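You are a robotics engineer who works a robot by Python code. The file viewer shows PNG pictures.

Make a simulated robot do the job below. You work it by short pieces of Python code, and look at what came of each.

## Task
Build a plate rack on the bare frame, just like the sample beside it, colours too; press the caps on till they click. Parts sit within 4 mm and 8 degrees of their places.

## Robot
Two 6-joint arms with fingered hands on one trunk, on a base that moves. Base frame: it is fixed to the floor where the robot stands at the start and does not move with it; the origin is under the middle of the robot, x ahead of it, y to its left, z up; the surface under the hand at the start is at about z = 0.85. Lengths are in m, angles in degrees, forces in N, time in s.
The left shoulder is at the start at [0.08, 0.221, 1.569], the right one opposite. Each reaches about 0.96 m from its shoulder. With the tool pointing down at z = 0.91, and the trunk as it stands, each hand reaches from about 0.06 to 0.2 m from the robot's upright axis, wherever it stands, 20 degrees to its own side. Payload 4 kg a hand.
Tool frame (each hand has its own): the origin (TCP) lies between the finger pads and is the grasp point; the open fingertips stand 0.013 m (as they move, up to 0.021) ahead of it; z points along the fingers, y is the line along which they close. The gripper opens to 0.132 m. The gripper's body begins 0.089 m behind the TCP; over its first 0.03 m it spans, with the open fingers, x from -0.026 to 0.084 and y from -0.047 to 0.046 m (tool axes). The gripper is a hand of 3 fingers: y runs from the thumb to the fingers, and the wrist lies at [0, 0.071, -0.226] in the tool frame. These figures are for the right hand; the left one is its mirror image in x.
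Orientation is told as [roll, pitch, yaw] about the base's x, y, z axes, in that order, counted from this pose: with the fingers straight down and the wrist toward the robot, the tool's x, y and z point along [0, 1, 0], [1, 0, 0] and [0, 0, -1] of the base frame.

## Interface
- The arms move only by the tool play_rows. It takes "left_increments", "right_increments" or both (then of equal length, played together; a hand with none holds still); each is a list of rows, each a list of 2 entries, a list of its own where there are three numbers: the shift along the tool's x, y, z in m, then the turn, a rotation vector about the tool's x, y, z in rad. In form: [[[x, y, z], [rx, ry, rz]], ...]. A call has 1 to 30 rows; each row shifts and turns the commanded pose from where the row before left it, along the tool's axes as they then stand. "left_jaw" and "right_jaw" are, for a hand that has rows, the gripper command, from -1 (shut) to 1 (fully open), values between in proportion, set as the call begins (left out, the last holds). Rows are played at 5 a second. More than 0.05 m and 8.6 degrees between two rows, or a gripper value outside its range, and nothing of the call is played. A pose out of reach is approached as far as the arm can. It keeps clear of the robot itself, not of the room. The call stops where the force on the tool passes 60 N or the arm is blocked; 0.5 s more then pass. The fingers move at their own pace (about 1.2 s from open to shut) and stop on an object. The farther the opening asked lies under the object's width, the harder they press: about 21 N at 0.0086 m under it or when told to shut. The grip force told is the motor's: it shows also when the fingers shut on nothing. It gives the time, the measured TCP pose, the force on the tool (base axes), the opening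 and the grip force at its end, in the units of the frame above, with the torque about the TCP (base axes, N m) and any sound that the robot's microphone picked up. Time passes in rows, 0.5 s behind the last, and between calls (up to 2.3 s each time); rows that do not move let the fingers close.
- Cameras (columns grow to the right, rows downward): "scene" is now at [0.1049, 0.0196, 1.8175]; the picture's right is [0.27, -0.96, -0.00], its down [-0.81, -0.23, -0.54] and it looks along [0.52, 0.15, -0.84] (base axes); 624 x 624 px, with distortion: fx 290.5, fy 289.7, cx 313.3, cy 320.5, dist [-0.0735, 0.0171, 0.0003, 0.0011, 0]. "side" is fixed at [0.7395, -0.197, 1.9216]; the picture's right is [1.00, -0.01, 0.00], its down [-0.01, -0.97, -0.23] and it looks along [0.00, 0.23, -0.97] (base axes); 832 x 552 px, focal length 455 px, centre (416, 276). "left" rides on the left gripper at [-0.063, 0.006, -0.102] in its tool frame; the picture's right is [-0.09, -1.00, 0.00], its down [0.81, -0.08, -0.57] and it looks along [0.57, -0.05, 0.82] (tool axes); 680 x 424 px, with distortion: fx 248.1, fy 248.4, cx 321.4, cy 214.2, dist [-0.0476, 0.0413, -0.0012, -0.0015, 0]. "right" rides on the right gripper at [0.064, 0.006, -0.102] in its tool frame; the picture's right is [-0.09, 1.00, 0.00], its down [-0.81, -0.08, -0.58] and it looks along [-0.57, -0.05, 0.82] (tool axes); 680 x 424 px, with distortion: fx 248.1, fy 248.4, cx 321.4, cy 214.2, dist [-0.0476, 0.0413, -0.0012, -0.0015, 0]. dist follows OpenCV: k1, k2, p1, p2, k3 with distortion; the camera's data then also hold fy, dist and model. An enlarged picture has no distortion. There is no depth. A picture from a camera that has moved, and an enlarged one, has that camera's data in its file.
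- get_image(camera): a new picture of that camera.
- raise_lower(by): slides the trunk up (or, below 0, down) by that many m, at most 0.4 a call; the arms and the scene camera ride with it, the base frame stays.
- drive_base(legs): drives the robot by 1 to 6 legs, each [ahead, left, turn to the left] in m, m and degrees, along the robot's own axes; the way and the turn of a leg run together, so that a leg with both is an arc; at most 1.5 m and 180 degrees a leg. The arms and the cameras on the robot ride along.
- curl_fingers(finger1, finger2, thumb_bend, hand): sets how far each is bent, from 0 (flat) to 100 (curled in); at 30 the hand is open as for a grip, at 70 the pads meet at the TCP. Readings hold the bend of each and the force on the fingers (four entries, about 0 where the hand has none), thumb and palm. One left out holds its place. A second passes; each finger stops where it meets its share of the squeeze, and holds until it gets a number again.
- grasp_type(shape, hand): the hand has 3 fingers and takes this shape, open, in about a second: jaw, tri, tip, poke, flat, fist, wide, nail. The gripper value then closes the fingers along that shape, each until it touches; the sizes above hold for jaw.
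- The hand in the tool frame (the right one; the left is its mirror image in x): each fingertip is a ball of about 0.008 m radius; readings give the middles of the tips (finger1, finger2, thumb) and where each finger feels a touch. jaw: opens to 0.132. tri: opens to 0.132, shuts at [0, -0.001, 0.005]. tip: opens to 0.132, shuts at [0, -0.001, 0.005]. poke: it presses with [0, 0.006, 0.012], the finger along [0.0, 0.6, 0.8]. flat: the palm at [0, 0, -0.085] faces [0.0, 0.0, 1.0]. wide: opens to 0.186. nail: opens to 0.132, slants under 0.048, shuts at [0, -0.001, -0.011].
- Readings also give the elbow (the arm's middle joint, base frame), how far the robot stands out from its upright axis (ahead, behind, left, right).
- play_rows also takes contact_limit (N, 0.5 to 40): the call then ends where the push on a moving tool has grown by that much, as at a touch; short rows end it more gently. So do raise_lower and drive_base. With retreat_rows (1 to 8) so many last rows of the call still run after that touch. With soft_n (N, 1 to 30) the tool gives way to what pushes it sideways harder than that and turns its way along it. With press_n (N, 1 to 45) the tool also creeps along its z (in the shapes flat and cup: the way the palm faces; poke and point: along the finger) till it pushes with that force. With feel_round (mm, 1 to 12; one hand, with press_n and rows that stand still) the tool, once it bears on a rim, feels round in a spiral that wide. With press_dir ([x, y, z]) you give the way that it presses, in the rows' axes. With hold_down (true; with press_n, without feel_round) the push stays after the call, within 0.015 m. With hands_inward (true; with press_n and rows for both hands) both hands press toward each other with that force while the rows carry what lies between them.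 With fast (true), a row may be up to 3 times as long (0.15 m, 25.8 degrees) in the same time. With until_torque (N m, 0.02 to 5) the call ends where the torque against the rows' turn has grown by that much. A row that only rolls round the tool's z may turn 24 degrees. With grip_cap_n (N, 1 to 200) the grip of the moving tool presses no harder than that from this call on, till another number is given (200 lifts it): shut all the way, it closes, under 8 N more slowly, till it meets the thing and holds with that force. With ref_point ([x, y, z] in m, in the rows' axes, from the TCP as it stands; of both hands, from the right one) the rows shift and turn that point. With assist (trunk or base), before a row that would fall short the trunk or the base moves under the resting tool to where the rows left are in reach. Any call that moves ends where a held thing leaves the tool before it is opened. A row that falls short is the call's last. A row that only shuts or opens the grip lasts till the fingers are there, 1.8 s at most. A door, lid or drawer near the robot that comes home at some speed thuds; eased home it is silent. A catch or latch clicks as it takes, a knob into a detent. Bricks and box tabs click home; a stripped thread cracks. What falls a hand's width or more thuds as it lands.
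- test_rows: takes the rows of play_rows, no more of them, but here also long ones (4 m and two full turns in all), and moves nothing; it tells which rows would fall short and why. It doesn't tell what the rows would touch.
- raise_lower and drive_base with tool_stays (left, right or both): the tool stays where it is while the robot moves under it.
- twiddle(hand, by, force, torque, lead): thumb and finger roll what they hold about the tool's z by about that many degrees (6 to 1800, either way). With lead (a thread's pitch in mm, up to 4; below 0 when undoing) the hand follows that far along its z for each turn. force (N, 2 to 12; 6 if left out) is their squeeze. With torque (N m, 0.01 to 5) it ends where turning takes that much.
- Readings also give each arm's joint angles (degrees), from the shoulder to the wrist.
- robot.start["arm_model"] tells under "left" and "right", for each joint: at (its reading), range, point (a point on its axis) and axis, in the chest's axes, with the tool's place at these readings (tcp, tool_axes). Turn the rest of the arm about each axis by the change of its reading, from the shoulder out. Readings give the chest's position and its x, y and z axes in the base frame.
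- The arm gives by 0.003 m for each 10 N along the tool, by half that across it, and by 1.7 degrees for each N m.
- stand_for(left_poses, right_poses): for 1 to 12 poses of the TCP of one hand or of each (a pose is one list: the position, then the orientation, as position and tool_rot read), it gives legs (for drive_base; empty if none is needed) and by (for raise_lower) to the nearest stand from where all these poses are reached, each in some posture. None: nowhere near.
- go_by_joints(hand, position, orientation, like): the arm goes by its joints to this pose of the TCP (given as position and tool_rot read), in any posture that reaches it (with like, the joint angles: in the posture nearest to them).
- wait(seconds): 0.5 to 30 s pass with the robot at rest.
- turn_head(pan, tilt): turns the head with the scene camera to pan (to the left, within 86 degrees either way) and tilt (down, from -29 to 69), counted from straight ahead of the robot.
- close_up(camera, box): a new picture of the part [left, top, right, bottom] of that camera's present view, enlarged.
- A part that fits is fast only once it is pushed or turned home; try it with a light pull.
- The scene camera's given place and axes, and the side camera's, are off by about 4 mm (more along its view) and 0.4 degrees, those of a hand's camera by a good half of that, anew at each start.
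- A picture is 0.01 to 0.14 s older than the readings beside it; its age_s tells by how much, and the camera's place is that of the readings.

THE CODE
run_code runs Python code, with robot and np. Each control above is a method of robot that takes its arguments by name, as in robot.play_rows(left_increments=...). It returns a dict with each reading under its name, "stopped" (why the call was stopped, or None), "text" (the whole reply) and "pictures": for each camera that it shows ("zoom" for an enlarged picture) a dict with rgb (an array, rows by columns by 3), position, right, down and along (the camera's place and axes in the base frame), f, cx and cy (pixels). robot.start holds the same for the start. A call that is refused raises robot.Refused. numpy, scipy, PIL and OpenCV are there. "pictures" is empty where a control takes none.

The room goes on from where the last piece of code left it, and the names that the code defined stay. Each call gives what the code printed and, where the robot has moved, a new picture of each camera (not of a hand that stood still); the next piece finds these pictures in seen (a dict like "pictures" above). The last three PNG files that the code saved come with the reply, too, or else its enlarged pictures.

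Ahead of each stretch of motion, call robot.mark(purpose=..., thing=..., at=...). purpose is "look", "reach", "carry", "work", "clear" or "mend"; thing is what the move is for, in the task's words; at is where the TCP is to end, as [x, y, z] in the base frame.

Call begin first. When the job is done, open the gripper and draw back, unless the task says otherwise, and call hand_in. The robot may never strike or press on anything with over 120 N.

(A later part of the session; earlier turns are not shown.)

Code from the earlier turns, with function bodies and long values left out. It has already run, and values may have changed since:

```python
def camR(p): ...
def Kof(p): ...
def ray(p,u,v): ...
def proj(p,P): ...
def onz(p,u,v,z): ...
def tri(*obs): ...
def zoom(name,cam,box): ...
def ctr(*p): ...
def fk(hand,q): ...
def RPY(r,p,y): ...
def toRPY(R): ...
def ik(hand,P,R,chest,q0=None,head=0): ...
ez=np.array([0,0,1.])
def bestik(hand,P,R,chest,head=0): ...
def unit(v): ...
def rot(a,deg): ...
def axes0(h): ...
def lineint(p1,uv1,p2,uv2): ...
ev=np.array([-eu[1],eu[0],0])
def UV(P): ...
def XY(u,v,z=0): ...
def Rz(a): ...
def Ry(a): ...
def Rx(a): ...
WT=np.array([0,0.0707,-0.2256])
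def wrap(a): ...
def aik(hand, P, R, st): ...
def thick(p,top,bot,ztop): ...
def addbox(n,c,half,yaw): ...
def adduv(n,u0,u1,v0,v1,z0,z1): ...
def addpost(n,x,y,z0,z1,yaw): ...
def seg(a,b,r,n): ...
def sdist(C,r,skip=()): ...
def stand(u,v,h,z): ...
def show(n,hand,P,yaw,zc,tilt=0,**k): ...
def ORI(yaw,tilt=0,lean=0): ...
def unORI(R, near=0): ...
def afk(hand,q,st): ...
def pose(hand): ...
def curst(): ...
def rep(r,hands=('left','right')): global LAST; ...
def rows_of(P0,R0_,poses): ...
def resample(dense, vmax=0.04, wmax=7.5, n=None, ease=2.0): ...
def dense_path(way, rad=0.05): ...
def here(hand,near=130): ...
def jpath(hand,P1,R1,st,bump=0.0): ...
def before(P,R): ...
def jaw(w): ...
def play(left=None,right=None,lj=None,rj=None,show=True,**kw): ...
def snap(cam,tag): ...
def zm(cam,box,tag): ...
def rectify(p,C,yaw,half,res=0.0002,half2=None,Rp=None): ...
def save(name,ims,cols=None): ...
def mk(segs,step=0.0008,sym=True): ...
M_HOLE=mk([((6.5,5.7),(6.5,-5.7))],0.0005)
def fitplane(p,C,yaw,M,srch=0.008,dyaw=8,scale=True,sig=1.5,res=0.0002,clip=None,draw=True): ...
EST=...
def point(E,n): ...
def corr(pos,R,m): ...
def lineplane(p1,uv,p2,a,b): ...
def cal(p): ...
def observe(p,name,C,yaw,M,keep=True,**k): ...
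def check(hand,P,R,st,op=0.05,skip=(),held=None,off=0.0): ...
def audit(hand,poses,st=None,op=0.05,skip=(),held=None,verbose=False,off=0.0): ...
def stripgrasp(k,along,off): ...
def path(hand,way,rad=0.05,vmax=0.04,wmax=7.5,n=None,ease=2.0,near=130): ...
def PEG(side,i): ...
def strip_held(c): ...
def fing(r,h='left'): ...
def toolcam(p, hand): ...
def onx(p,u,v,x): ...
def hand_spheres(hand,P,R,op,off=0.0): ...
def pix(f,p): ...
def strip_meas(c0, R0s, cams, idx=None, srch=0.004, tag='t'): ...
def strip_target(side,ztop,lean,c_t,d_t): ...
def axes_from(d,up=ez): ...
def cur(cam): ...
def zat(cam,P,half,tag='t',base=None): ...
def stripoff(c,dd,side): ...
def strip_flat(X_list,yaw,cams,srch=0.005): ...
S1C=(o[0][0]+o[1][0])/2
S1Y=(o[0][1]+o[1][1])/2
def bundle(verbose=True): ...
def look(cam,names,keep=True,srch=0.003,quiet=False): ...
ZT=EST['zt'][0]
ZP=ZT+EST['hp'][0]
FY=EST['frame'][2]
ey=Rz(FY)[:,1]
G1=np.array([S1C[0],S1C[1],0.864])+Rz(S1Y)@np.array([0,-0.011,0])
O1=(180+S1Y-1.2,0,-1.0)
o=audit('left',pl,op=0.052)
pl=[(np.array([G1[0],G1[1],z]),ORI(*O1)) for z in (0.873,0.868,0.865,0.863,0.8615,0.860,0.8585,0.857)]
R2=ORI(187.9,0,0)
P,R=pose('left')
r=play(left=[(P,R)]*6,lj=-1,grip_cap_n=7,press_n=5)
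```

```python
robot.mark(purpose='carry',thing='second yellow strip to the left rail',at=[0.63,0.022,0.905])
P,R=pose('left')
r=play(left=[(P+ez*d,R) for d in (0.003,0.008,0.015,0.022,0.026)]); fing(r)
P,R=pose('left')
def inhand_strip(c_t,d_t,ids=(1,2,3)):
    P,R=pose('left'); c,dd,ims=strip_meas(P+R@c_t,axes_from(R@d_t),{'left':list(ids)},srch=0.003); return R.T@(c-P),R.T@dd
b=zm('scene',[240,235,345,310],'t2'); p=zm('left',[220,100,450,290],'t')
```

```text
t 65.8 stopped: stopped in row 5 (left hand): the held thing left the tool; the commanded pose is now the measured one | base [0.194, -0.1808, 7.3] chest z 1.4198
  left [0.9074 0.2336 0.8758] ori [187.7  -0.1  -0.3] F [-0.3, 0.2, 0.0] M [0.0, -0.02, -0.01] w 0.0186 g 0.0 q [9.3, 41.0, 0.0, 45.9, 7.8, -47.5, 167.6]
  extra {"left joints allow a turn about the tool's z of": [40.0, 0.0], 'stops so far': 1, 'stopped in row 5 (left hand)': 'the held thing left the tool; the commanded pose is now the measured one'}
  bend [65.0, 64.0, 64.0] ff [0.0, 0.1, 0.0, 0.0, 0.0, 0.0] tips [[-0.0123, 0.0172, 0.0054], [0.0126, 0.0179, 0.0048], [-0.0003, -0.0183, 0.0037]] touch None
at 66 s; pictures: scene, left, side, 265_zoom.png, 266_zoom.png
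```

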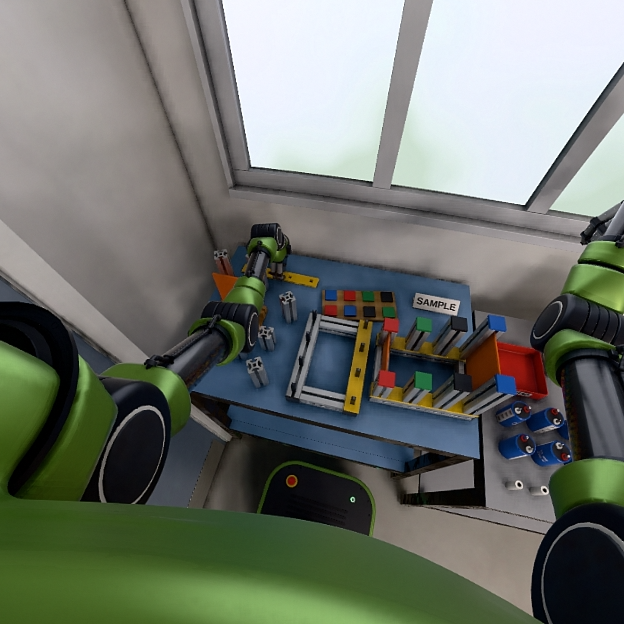

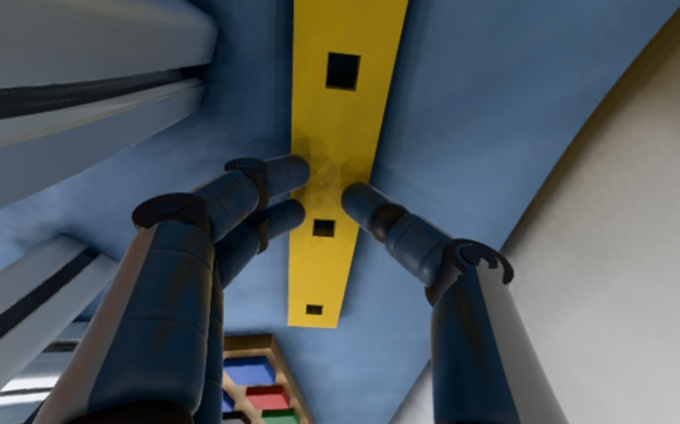

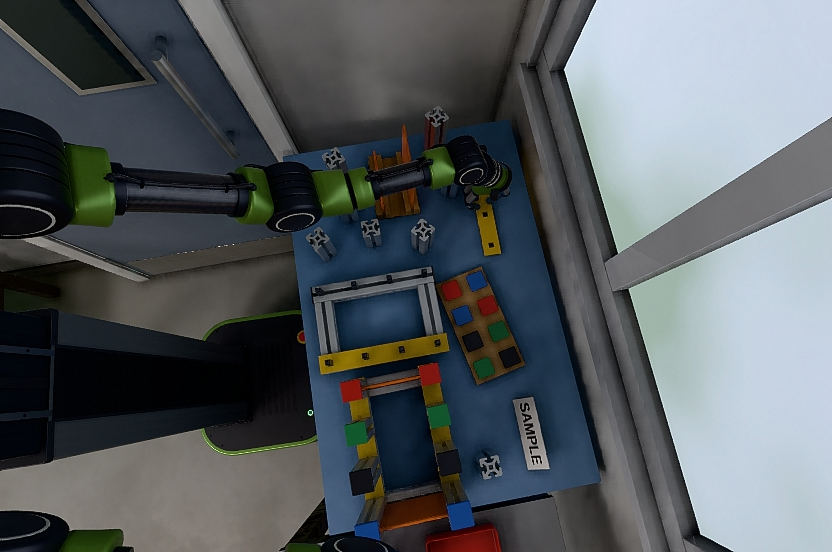

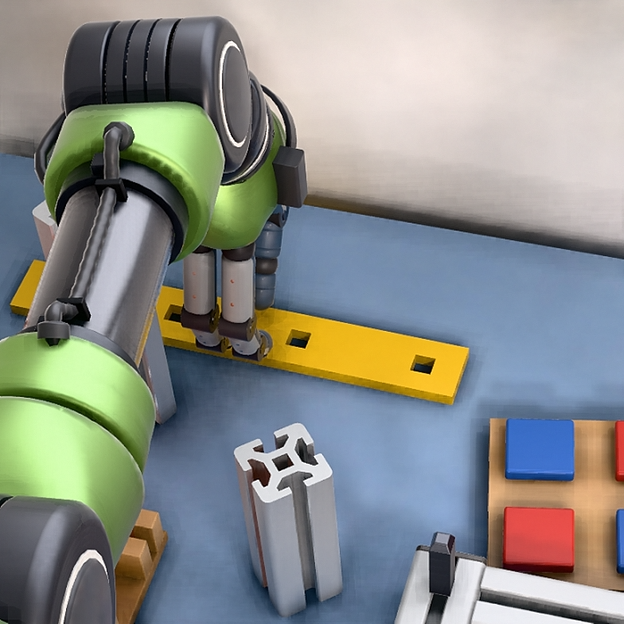

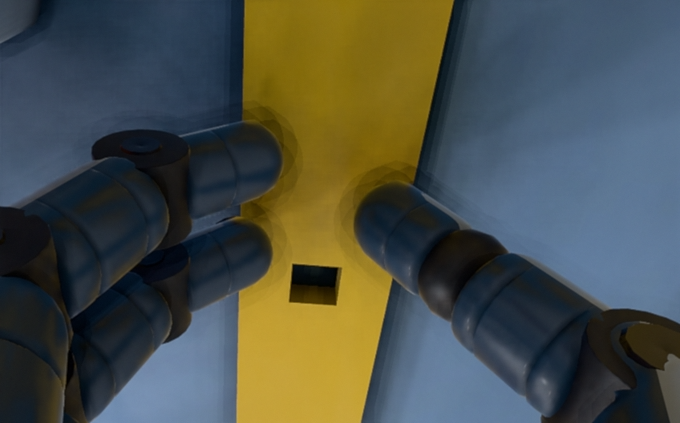

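```python
robot.mark(purpose='mend',thing='grip the second yellow strip with the nails',at=G1.tolist())
P,R=pose('left')
r=play(left=[(P+ez*0.004-ev*0.004,R),(P+ez*0.008-ev*0.011,R)])
r=rep(robot.grasp_type(shape='nail',hand='left'),['left']); fing(r)
P,R=pose('left')
r=play(left=[(P,R)]*5,lj=jaw(0.050),grip_cap_n=200); fing(r)
b=zm('scene',[250,235,315,300],'t2'); a=zm('side',[455,160,535,215],'t1')
```

```text
t 67.0 stopped: None | base [0.194, -0.1808, 7.3] chest z 1.4198
  left [0.9079 0.2252 0.8826] ori [187.7  -0.1  -0.3] F [0.8, 0.8, -0.5] M [0.02, -0.02, -0.02] w 0.0 g 7.4 q [8.4, 40.1, 0.0, 48.8, 6.9, -49.4, 169.1]
  extra {"left joints allow a turn about the tool's z of": [50.0, 0.0], 'stops so far': 1}
t 67.9 stopped: None | base [0.194, -0.1808, 7.3] chest z 1.4198
  left [0.9078 0.2255 0.8824] ori [187.7  -0.1  -0.3] F [-0.2, -0.4, 0.0] M [0.0, 0.0, 0.04] w 0.1305 g 0.0 q [8.4, 40.1, 0.0, 48.8, 6.9, -49.4, 169.1]
  extra {'stops so far': 1}
  bend [33.0, 33.0, 31.0] ff [0.0, 0.0, 0.1, 0.0, 0.0, 0.1] tips [[-0.0122, 0.0677, 0.0087], [0.0123, 0.0691, 0.0074], [-0.0003, -0.0718, 0.0053]] touch None
t 71.1 stopped: None | base [0.194, -0.1808, 7.3] chest z 1.4198
  left [0.9078 0.2254 0.8824] ori [187.7  -0.1  -0.3] F [0.3, -1.1, 0.4] M [0.02, 0.02, 0.03] w 0.0504 g 0.0 q [8.4, 40.1, 0.0, 48.8, 6.9, -49.4, 169.1]
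  extra {'left_mean force': [0.1, 0.03, -0.01], 'right_mean force': [0.08, -0.01, -0.09], "left joints allow a turn about the tool's z of": [50.0, 0.0], 'stops so far': 1}
  bend [58.0, 58.0, 48.0] ff [0.1, 0.1, 0.1, 0.0, 0.0, 0.0] tips [[-0.0123, 0.0329, -0.0088], [0.0113, 0.0327, -0.0087], [0.0, -0.034, -0.0093]] touch None
at 71 s; pictures: scene, left, side, 271_zoom.png, 272_zoom.png
```

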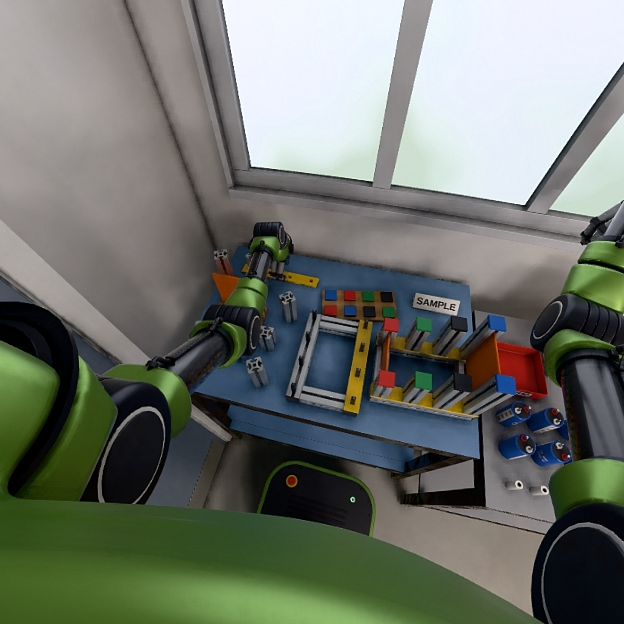

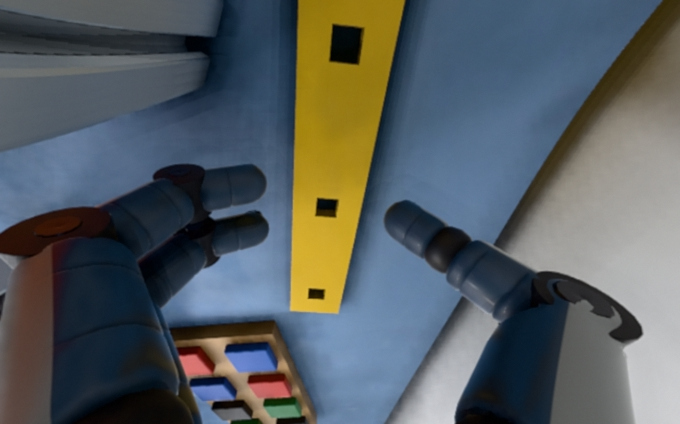

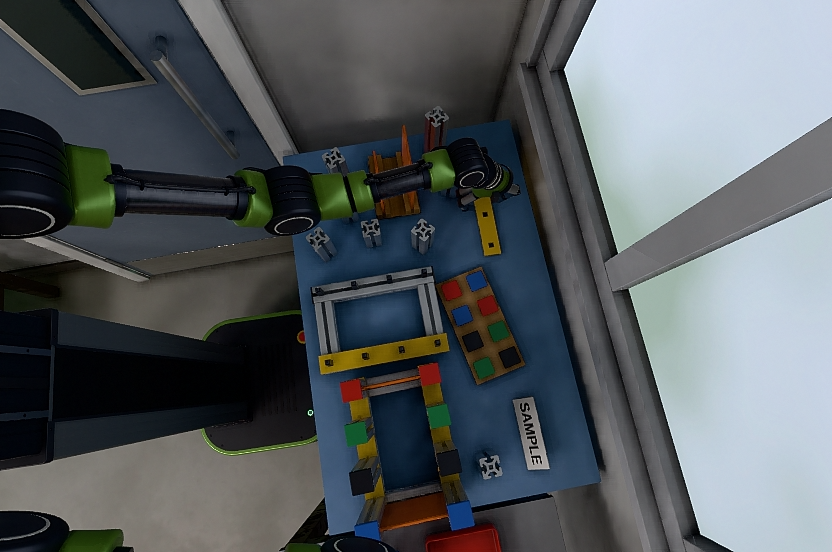

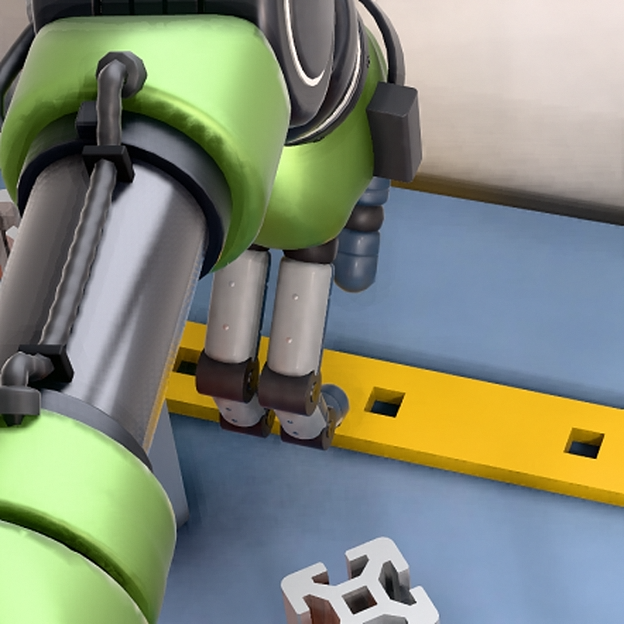

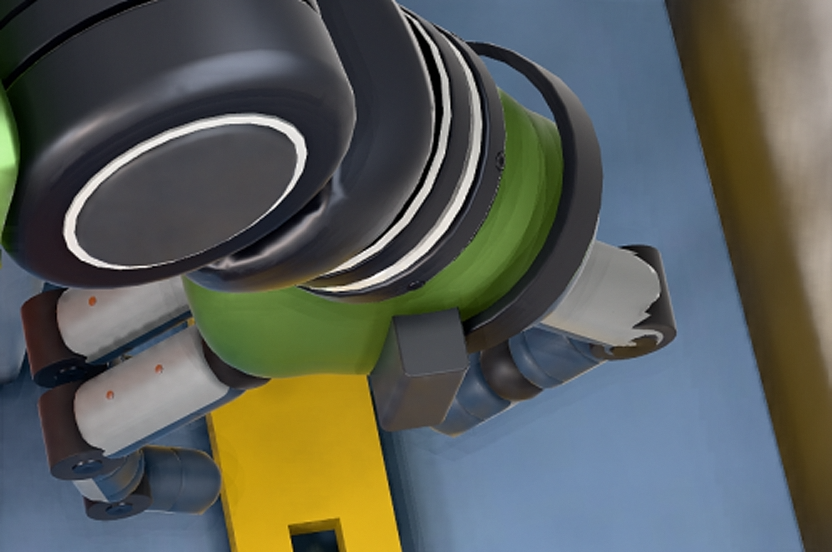

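```python
Lc=cal(cur('left')); hs=[]
for uv in [(346,44),(327,207),(316,293)]:
    X=onz(Lc,*uv,ZT+0.008); f=fitplane(cal(zat('left',X,0.04)),X,9,M_HOLE,srch=0.003,dyaw=0,scale=False); hs.append(f['X'])
d=unit(hs[0]-hs[2]); sy=np.degrees(np.arctan2(d[1],d[0]))-90; SC=(hs[0]+hs[1])/2; print('yaw',sy,'centre',UV(SC),np.linalg.norm(hs[0]-hs[2]))
P,R=pose('left'); G=SC-d*0.0115; Rg=ORI(180+sy-0.5,0,0); print(UV(G),UV(P))
pl=[(np.array([*(P+(G-P)*t)[:2],z]),Rg) for t,z in ((0.3,0.878),(0.7,0.870),(1,0.862),(1,0.856),(1,0.852),(1,0.8495),(1,0.847),(1,0.845))]
r=play(left=pl,contact_limit=3); fing(r)
P,R=pose('left')
r=play(left=[(P,R)]*2,press_n=4); fing(r)
P,R=pose('left')
r=play(left=[(P,R)]*6,lj=-1,grip_cap_n=7,press_n=4); fing(r)
p=zm('left',[220,100,450,290],'t')
```

```text
yaw 7.844216739513357 centre [0.9375 0.1004 0.8592] 0.15978148881662568
[0.9373 0.0889 0.8592] [0.9317 0.0822 0.8824]
t 73.7 stopped: stopped in row 8 (left hand): the force on the tool changed by as much as was asked; the commanded pose now lies on the row's line, as far along as the tool got | base [0.194, -0.1808, 7.3] chest z 1.4189
  left [0.9135 0.2305 0.8501] ori [187.1  -0.3   0.2] F [-0.4, -0.9, 1.6] M [-0.02, -0.04, -0.01] w 0.0501 g 0.0 q [8.9, 44.0, 0.0, 35.7, 9.1, -39.9, 165.8]
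  extra {'left_touch': [None, None, [0.0019, -0.0353, 0.0008]], "left joints allow a turn about the tool's z of": [30.0, 0.0], 'stops so far': 1, 'stopped in row 8 (left hand)': "the force on the tool changed by as much as was asked; the commanded pose now lies on the row's line, as far along as the tool got"}
  bend [58.0, 58.0, 48.0] ff [0.0, 0.1, 0.1, 0.1, 1.7, 0.0] tips [[-0.0123, 0.0329, -0.0088], [0.0113, 0.0327, -0.0087], [-0.0007, -0.033, -0.0107]] touch [None, None, [0.0019, -0.0353, 0.0008]]
t 74.3 stopped: None | base [0.1941, -0.1808, 7.3] chest z 1.419
  left [0.9136 0.231  0.8495] ori [187.2  -0.3   0.3] F [0.4, 0.7, 3.7] M [0.03, -0.07, 0.01] w 0.0499 g 0.0 q [8.8, 43.7, 0.0, 36.1, 8.9, -40.1, 166.0]
  extra {'left_mean force': [-0.02, 0.14, 1.77], 'left_touch': [None, None, [0.0028, -0.0349, 0.0]], 'right_mean force': [0.17, 0.12, -0.06], "left joints allow a turn about the tool's z of": [20.0, 0.0], 'stops so far': 1}
  bend [58.0, 58.0, 48.0] ff [0.0, 0.0, 0.0, 0.0, 2.6, 0.1] tips [[-0.0123, 0.0329, -0.0088], [0.0113, 0.0327, -0.0087], [-0.0007, -0.033, -0.0107]] touch [None, None, [0.0028, -0.0349, 0.0]]
t 77.3 stopped: None | base [0.194, -0.1808, 7.3] chest z 1.4197
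  left [0.9126 0.2299 0.8482] ori [187.2  -0.3   0.2] F [0.6, -1.3, 5.0] M [-0.02, -0.05, -0.05] w 0.0368 g 6.9 q [8.8, 44.2, 0.0, 34.8, 9.1, -39.2, 165.8]
  extra {'left_mean force': [0.52, -0.26, 3.92], 'left_touch': [[-0.0119, 0.0202, -0.01], [0.0107, 0.0196, -0.011], [0.0005, -0.0221, -0.0081]], 'right_mean force': [0.05, 0.02, 0.16], "left joints allow a turn about the tool's z of": [20.0, 0.0], 'stops so far': 1}
  bend [64.0, 64.0, 48.0] ff [4.0, 3.2, 0.0, 0.0, 8.8, 0.0] tips [[-0.0125, 0.0267, -0.0112], [0.0124, 0.0258, -0.0129], [-0.0002, -0.0264, -0.0124]] touch [[-0.0119, 0.0202, -0.01], [0.0107, 0.0196, -0.011], [0.0005, -0.0221, -0.0081]]
at 77 s; pictures: scene, left, side, 276_zoom.png, 277_zoom.png, 281_zoom.png
```

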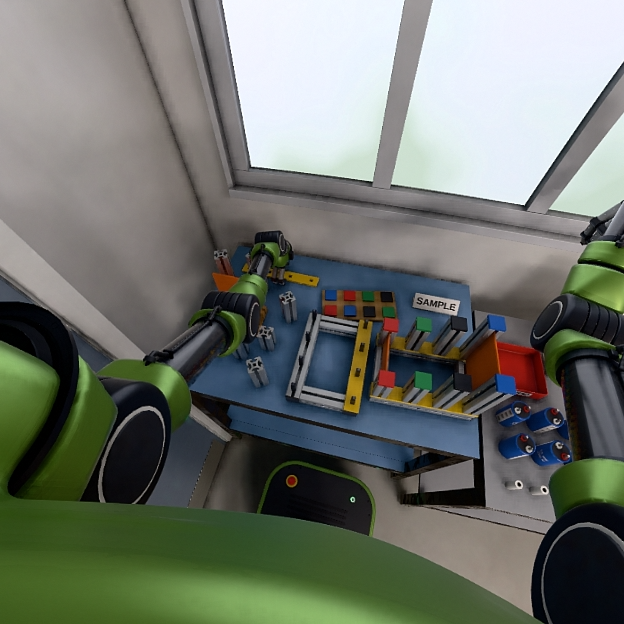

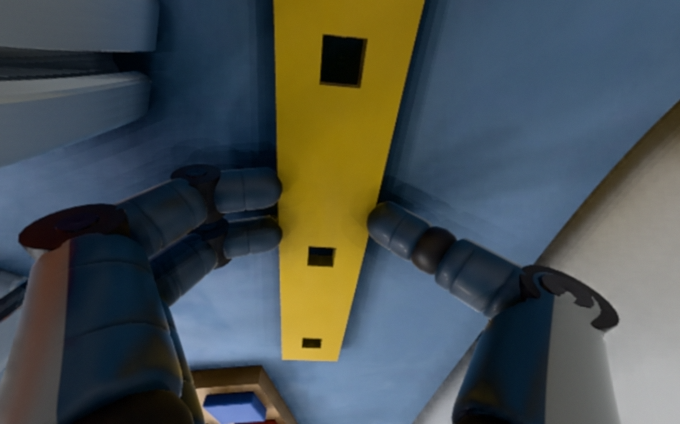

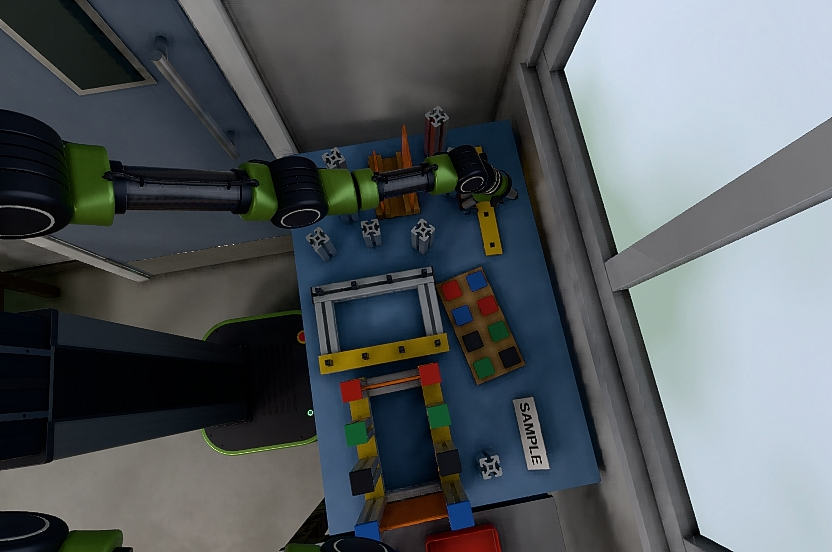

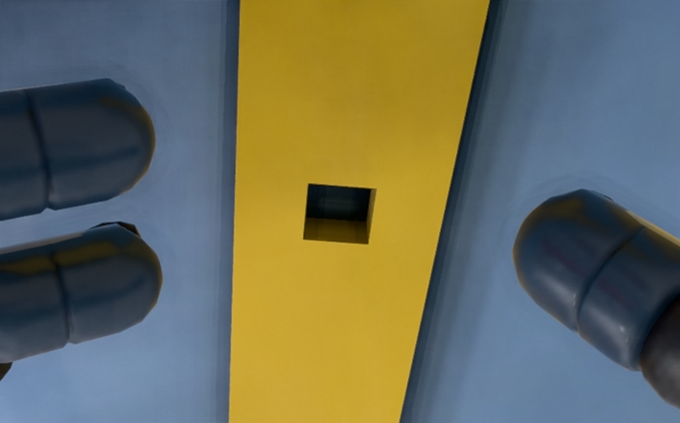

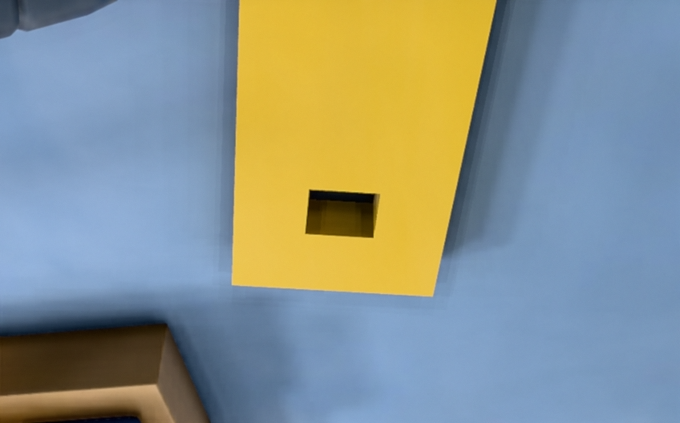

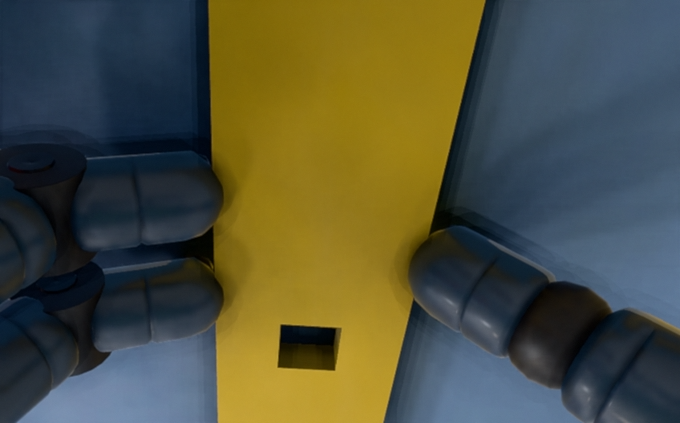

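```python
P,R=pose('left')
r=play(left=[(P,R)]*5,lj=-1,grip_cap_n=18,press_n=4); fing(r)
p=zm('left',[220,100,450,290],'t'); b=zm('scene',[255,245,310,300],'t2')
```

```text
t 78.5 stopped: None | base [0.1941, -0.1808, 7.3] chest z 1.4197
  left [0.9123 0.2299 0.8485] ori [187.2  -0.3   0.3] F [1.5, -0.7, 3.7] M [0.0, -0.04, 0.0] w 0.0357 g 18.3 q [8.8, 43.9, 0.0, 35.5, 9.0, -39.6, 165.9]
  extra {'left_mean force': [1.08, 0.07, 4.16], 'left_touch': [[-0.0123, 0.0197, -0.0095], [0.0108, 0.0195, -0.0094], [-0.0003, -0.0203, -0.0102]], 'right_mean force': [-0.11, 0.23, -0.15], "left joints allow a turn about the tool's z of": [20.0, 0.0], 'stops so far': 1}
  bend [64.0, 65.0, 48.0] ff [6.9, 7.4, 0.0, 0.0, 15.0, 0.0] tips [[-0.012, 0.0252, -0.0125], [0.0124, 0.025, -0.0115], [0.0002, -0.0254, -0.013]] touch [[-0.0123, 0.0197, -0.0095], [0.0108, 0.0195, -0.0094], [-0.0003, -0.0203, -0.0102]]
at 79 s; pictures: scene, side, 284_zoom.png, 285_zoom.png
```

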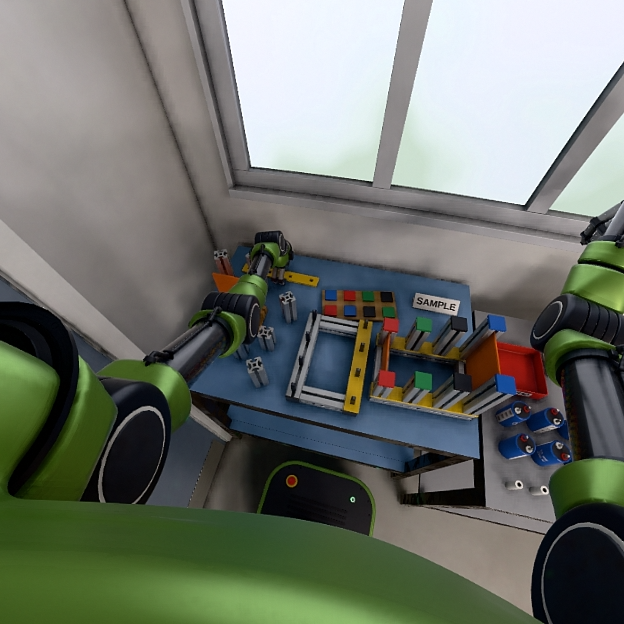

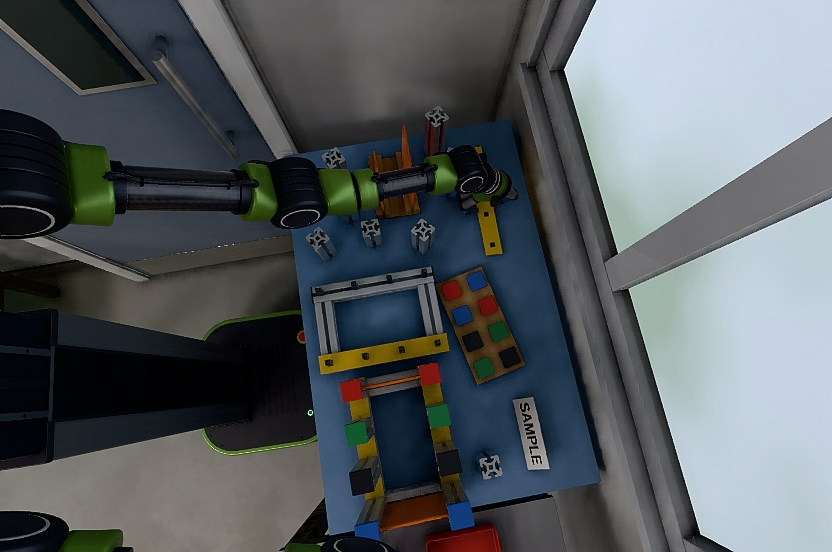

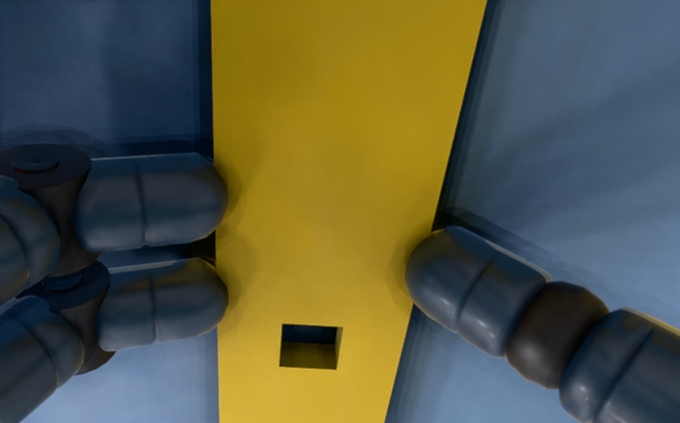

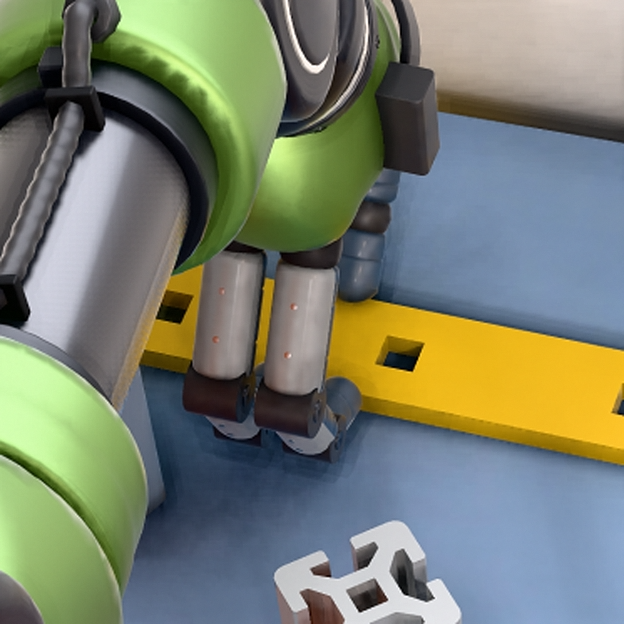

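```python
robot.mark(purpose='carry',thing='second yellow strip to the left rail',at=[0.63,0.022,0.89])
P,R=pose('left')
r=play(left=[(P+ez*d,R) for d in (0.002,0.005,0.009,0.014,0.018)]); fing(r)
p=zm('left',[220,100,450,290],'t'); b=zm('scene',[240,235,345,310],'t2')
```

```text
t 80.0 stopped: None | base [0.194, -0.1808, 7.3] chest z 1.4189
  left [0.912  0.2302 0.8635] ori [187.2  -0.3   0.1] F [-0.7, -0.7, -1.2] M [0.01, -0.02, 0.01] w 0.0311 g 17.8 q [8.8, 42.0, 0.0, 41.9, 8.3, -44.1, 166.9]
  extra {'left_touch': [[-0.0123, 0.0178, -0.0079], [0.0113, 0.0174, -0.009], [0.0, -0.0224, -0.0035]], "left joints allow a turn about the tool's z of": [30.0, 0.0], 'stops so far': 1}
  bend [66.0, 66.0, 48.0] ff [6.6, 6.9, 0.1, 0.0, 15.6, 0.1] tips [[-0.0122, 0.0229, -0.0121], [0.012, 0.0237, -0.0121], [0.0002, -0.0224, -0.0129]] touch [[-0.0123, 0.0178, -0.0079], [0.0113, 0.0174, -0.009], [0.0, -0.0224, -0.0035]]
at 80 s; pictures: scene, left, side, 288_zoom.png, 289_zoom.png
```

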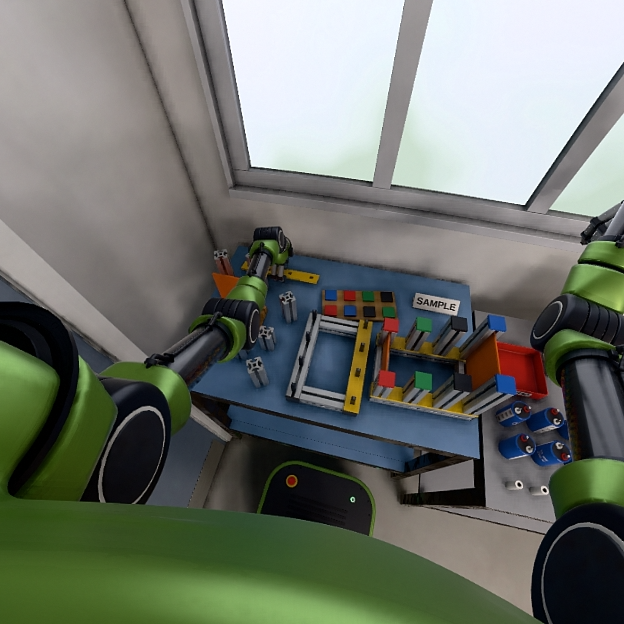

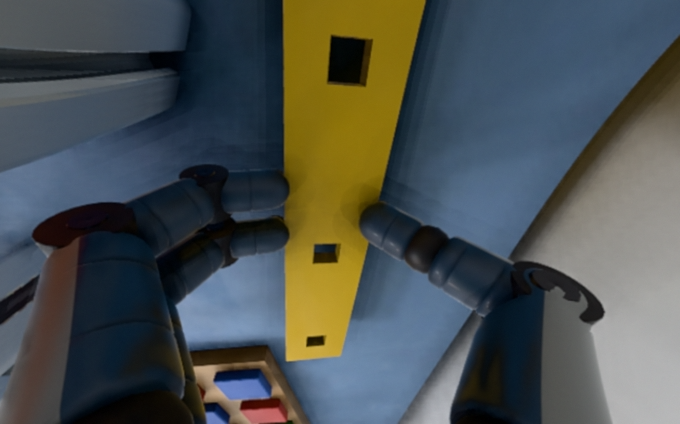

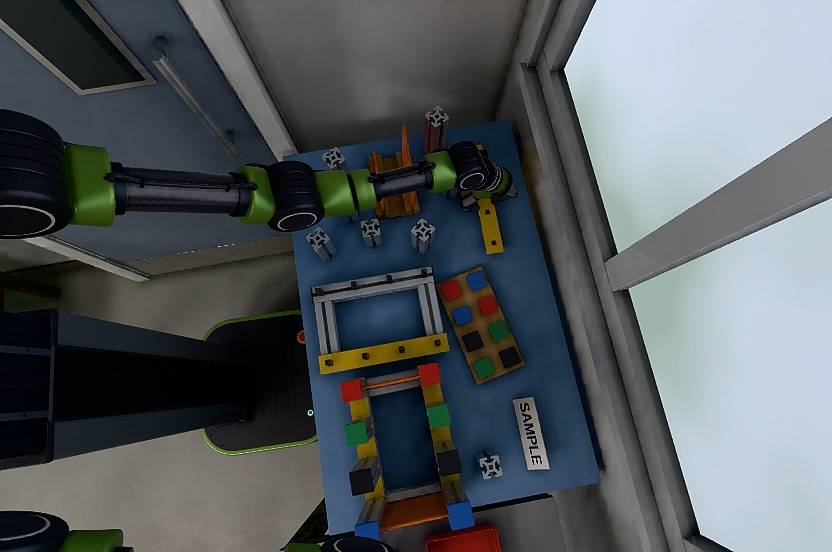

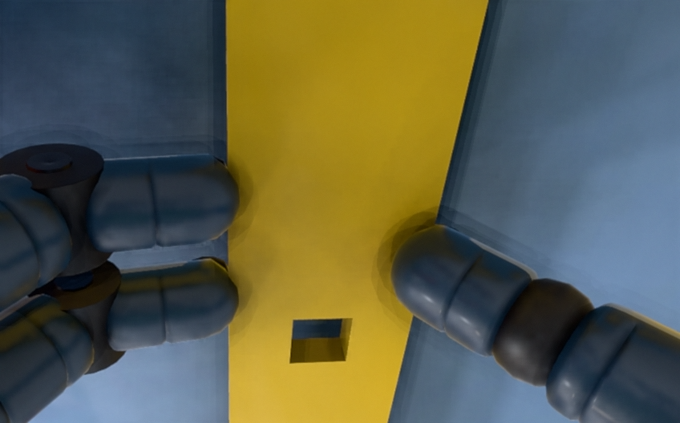

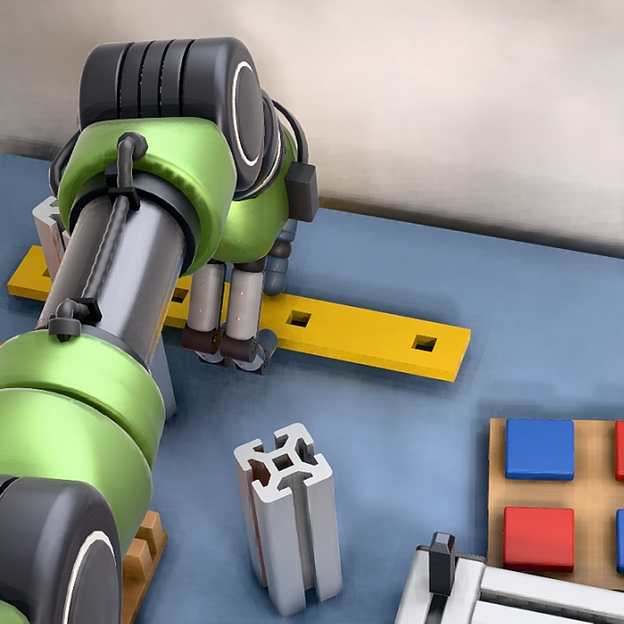

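```python
def strip_edges(p,c,Rs,xs=(-0.06,-0.02,0.02,0.06)):
    pass
def strip_inhand(c_t,d_t,roll):
    P,R=pose('left'); out=[]
    for it in range(2):
        Rs=axes_from(R@d_t)@Rx(roll); c=P+R@c_t
        c,dd,ims=strip_meas(c,Rs,{'left':[1,2,3],'side':[1,2],'scene':[1,2]},srch=0.003 if it==0 else 0.001); c_t=R.T@(c-P); d_t=R.T@dd
    save('a.png',ims); print('in tool',c_t,d_t); return c_t,d_t
c_t,d_t=strip_inhand(np.array([-0.0115,-0.002,-0.008]),unit([-1,0.0,0.02]),0)
r=rep(robot.wait(seconds=2),['left']); fing(r)
c_t,d_t=strip_inhand(c_t,d_t,0)
```

```text
resid [('left', 1, np.float64(3.8), 0.88), ('left', 2, np.float64(4.5), 0.63), ('left', 3, np.float64(5.6), 0.15), ('side', 1, np.float64(6.0), 0.72), ('side', 2, np.float64(3.0), 2.57), ('scene', 1, np.float64(4.8), 0.26), ('scene', 2, np.float64(4.4), 0.28)]
resid [('left', 1, np.float64(3.8), 1.02), ('left', 2, np.float64(4.5), 0.59), ('left', 3, np.float64(5.6), 0.38), ('side', 1, np.float64(5.9), 0.44), ('side', 2, np.float64(5.4), 0.92), ('scene', 1, np.float64(4.9), 0.14), ('scene', 2, np.float64(4.4), 0.3)]
in tool [-0.015  -0.0032 -0.0088] [-0.9997  0.0066  0.0217]
t 82.0 stopped: None | base [0.194, -0.1808, 7.3] chest z 1.419
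  left [0.9121 0.2303 0.8636] ori [187.2  -0.2   0.1] F [0.2, 0.9, 0.8] M [0.0, -0.01, 0.0] w 0.0311 g 18.0 q [8.8, 42.0, 0.0, 41.9, 8.3, -44.2, 166.9]
  extra {'left_mean force': [-0.19, 0.08, -0.7], 'left_touch': [[-0.0118, 0.0188, -0.0075], [0.0111, 0.0178, -0.0089], [0.0003, -0.0221, -0.0026]], 'right_mean force': [0.1, -0.02, -0.27], 'stops so far': 1}
  bend [66.0, 66.0, 48.0] ff [6.8, 6.9, 0.0, 0.0, 15.6, 0.0] tips [[-0.0122, 0.0229, -0.0121], [0.012, 0.0237, -0.0121], [0.0002, -0.0224, -0.0129]] touch [[-0.0118, 0.0188, -0.0075], [0.0111, 0.0178, -0.0089], [0.0003, -0.0221, -0.0026]]
resid [('left', 1, np.float64(3.9), 0.68), ('left', 2, np.float64(4.5), 0.54), ('left', 3, np.float64(5.3), 0.53), ('side', 1, np.float64(5.9), 0.7), ('side', 2, np.float64(5.4), 0.93), ('scene', 1, np.float64(4.9), 0.2), ('scene', 2, np.float64(4.2), 0.3)]
resid [('left', 1, np.float64(3.9), 0.85), ('left', 2, np.float64(4.8), 0.53), ('left', 3, np.float64(5.4), 0.55), ('side', 1, np.float64(5.9), 0.6), ('side', 2, np.float64(5.4), 0.93), ('scene', 1, np.float64(4.9), 0.17), ('scene', 2, np.float64(4.2), 0.3)]
in tool [-0.0151 -0.0031 -0.0091] [-0.9998  0.0083  0.0161]
at 82 s; pictures: scene, side, a.png
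```

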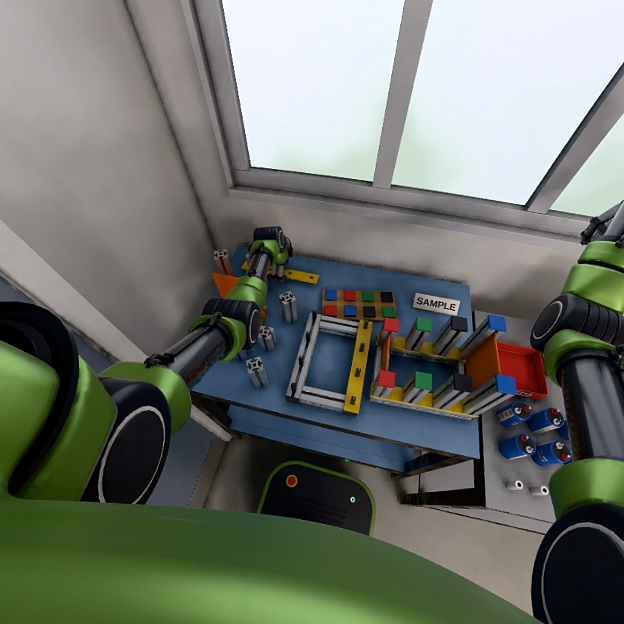

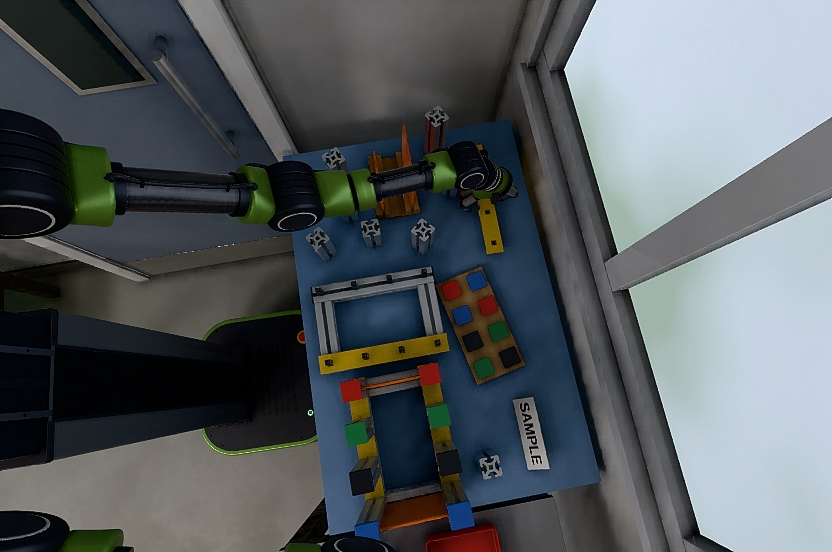

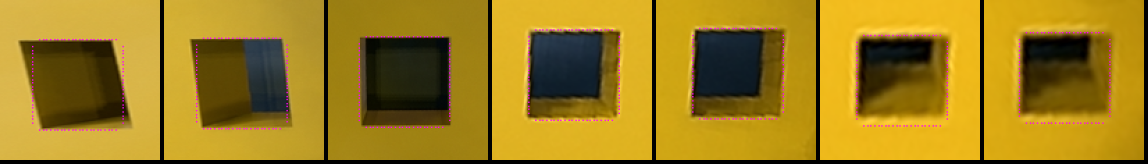

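```python
SHAPE={'left':'nail','right':'jaw'}
def hand_spheres(hand,P,R,op,off=0.0):
    sx=1 if hand=='right' else -1; t=op/2+0.008; A=np.array
    L=seg(A([0,0.0,-0.15]),WT,0.036,4)+seg(A([0,-0.02,-0.112]),A([0,0.02,-0.112]),0.028,3)+[(A([sx*0.066,0.006,-0.112]),0.022)]
    for x,s in ((0.012,1),(-0.012,1),(0,-1)):
        ti=t+s*off
        if SHAPE[hand]=='nail':
            kn=0.05+ti*0.55; tip=A([x,s*ti,-0.011]); dip=A([x,s*(ti+0.02),-0.014 if s>0 else -0.023]); pip=A([x,s*(kn if s>0 else kn+0.005),-0.05 if s>0 else -0.058])
            L+=seg(tip,dip,0.009,4)+seg(dip,pip,0.0105,6)+seg(pip,A([x,s*0.03,-0.09]),0.011,5)
        else:
            kn=float(np.interp(ti,[0.008,0.024,0.038,0.07],[0.042,0.050,0.056,0.057]))-(0.004 if s>0 else 0)
            L+=seg(A([x,s*ti,0.005]),A([x,s*kn,-0.05]),0.0085,7)[:3]+seg(A([x,s*ti,0.005]),A([x,s*kn,-0.05]),0.0105,7)[3:]+seg(A([x,s*kn,-0.05]),A([x,s*0.03,-0.09]),0.011,4)
    return [(P+R@c,r) for c,r in L]
c_t=np.array([-0.0145,-0.003,-0.0085]); d_t=unit([-1,0.009,0.018])
Ph,Rh=strip_target('L',ZP+0.008+0.008,7,c_t,d_t); oh=unORI(Rh,100); print(Ph,oh)
held=strip_held(c_t+[0,0,0.004]); P,R=pose('left')
pl=path('left',[(P+ez*0.055-ev*0.004,(186.5,0,2)),(XY(0.925,0.0,0.955),(176,0,6)),(XY(0.86,-0.085,0.975),(148,0,7)),(XY(0.70,-0.085,0.972),(108,0,7)),(Ph+ez*0.014,oh),(Ph,oh)],rad=[0.03,0.05,0.06,0.05,0.012],vmax=0.028,wmax=6,ease=3)
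o=audit('left',pl,op=0.033,held=held)
print(check('left',*strip_target('L',ZT+0.048,7,c_t,d_t),curst(),0.05,('railL',)))
print(robot.test_rows(left_increments=rows_of(*pose('left'),pl))['text'])
```

```text
[0.6261 0.0234 0.9462] [99.0735 -1.0863  6.9963]
left {'n': 23, 'bad': [], 'spare': 0.021, 'm': (4, 2, [9, 40, 51, 8, -50, 168]), 'arm': (0.026, 'F', 0), 'hand': (0.008, 'F', 0), 'held': (0.007, 'pegL1', 22)}
{'ok': True, 'spare': 0.237, 'm': 13, 'q': [4, -1, 108, 48, -102, 100], 'arm': (0.079, 'A'), 'hand': (0.016, 'B')}
every row is in reach
left fingertips at the last pose, as now bent (base frame): [[0.634, 0.049, 0.957], [0.61, 0.045, 0.957], [0.629, 0.002, 0.964]]
at 82 s; pictures: scene, side
```

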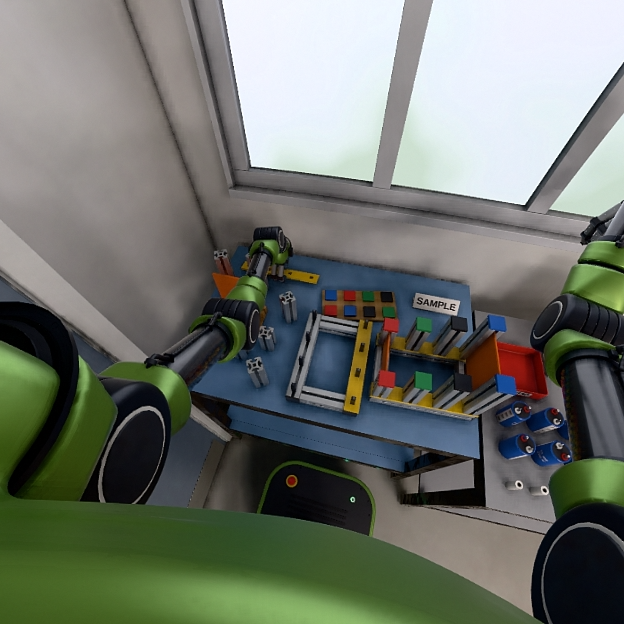

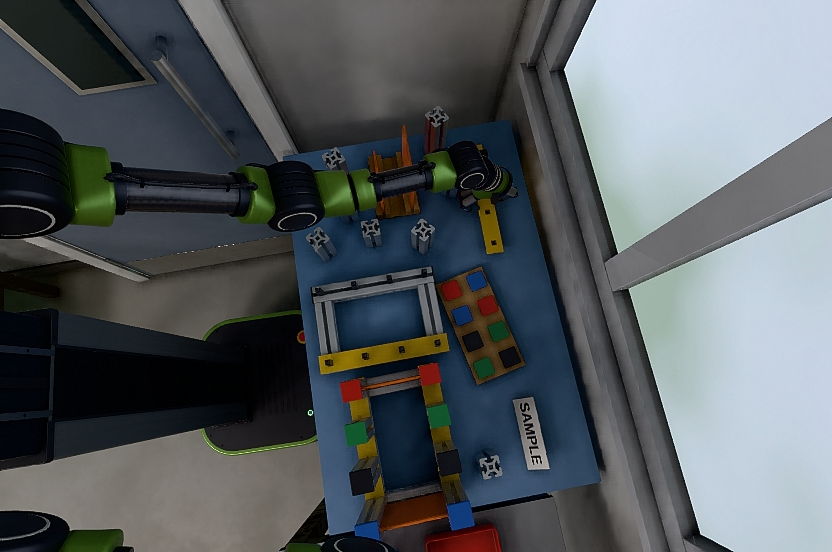

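```python
r=play(left=pl); fing(r)
P,R=pose('left')
c,dd,ims=strip_meas(P+R@c_t,axes_from(R@d_t),{'side':[1,3,4],'scene':[1,2],'left':[1,2,3]},srch=0.003); save('a.png',ims)
stripoff(c,dd,'L')
a=zm('side',[300,240,460,330],'t1'); save('b.png',a['rgb'])
```

```text
t 86.9 stopped: None | base [0.194, -0.1808, 7.3] chest z 1.4195
  left [0.6278 0.0224 0.9498] ori [99.11 -0.89  7.2 ] F [0.2, 0.6, -1.3] M [-0.01, -0.01, -0.02] w 0.0312 g 18.3 q [3.8, 0.7, 0.0, 116.2, 50.8, -108.7, 108.2]
  extra {'left_touch': [[-0.012, 0.0196, -0.0084], [0.0116, 0.0185, -0.011], [-0.0001, -0.0198, -0.0033]], "left joints allow a turn about the tool's z of": [10.0, -70.0], 'stops so far': 1}
  bend [65.0, 65.0, 48.0] ff [7.8, 7.2, 0.1, 0.1, 15.6, 0.0] tips [[-0.0117, 0.0237, -0.0105], [0.0116, 0.0241, -0.011], [0.0, -0.0216, -0.0134]] touch [[-0.012, 0.0196, -0.0084], [0.0116, 0.0185, -0.011], [-0.0001, -0.0198, -0.0033]]
resid [('side', 1, np.float64(6.3), 0.85), ('side', 3, np.float64(6.6), 0.49), ('side', 4, np.float64(6.3), 0.07), ('scene', 1, np.float64(6.1), 0.34), ('scene', 2, np.float64(4.7), 0.89), ('left', 1, np.float64(6.1), 0.58), ('left', 2, np.float64(5.8), 0.4), ('left', 3, np.float64(5.9), 0.51)]
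hole 1 off along/across/up mm [ 2.31 -0.46 18.95]
hole 4 off along/across/up mm [ 2.25  1.16 13.87]
at 87 s; pictures: scene, left, side, a.png, b.png
```

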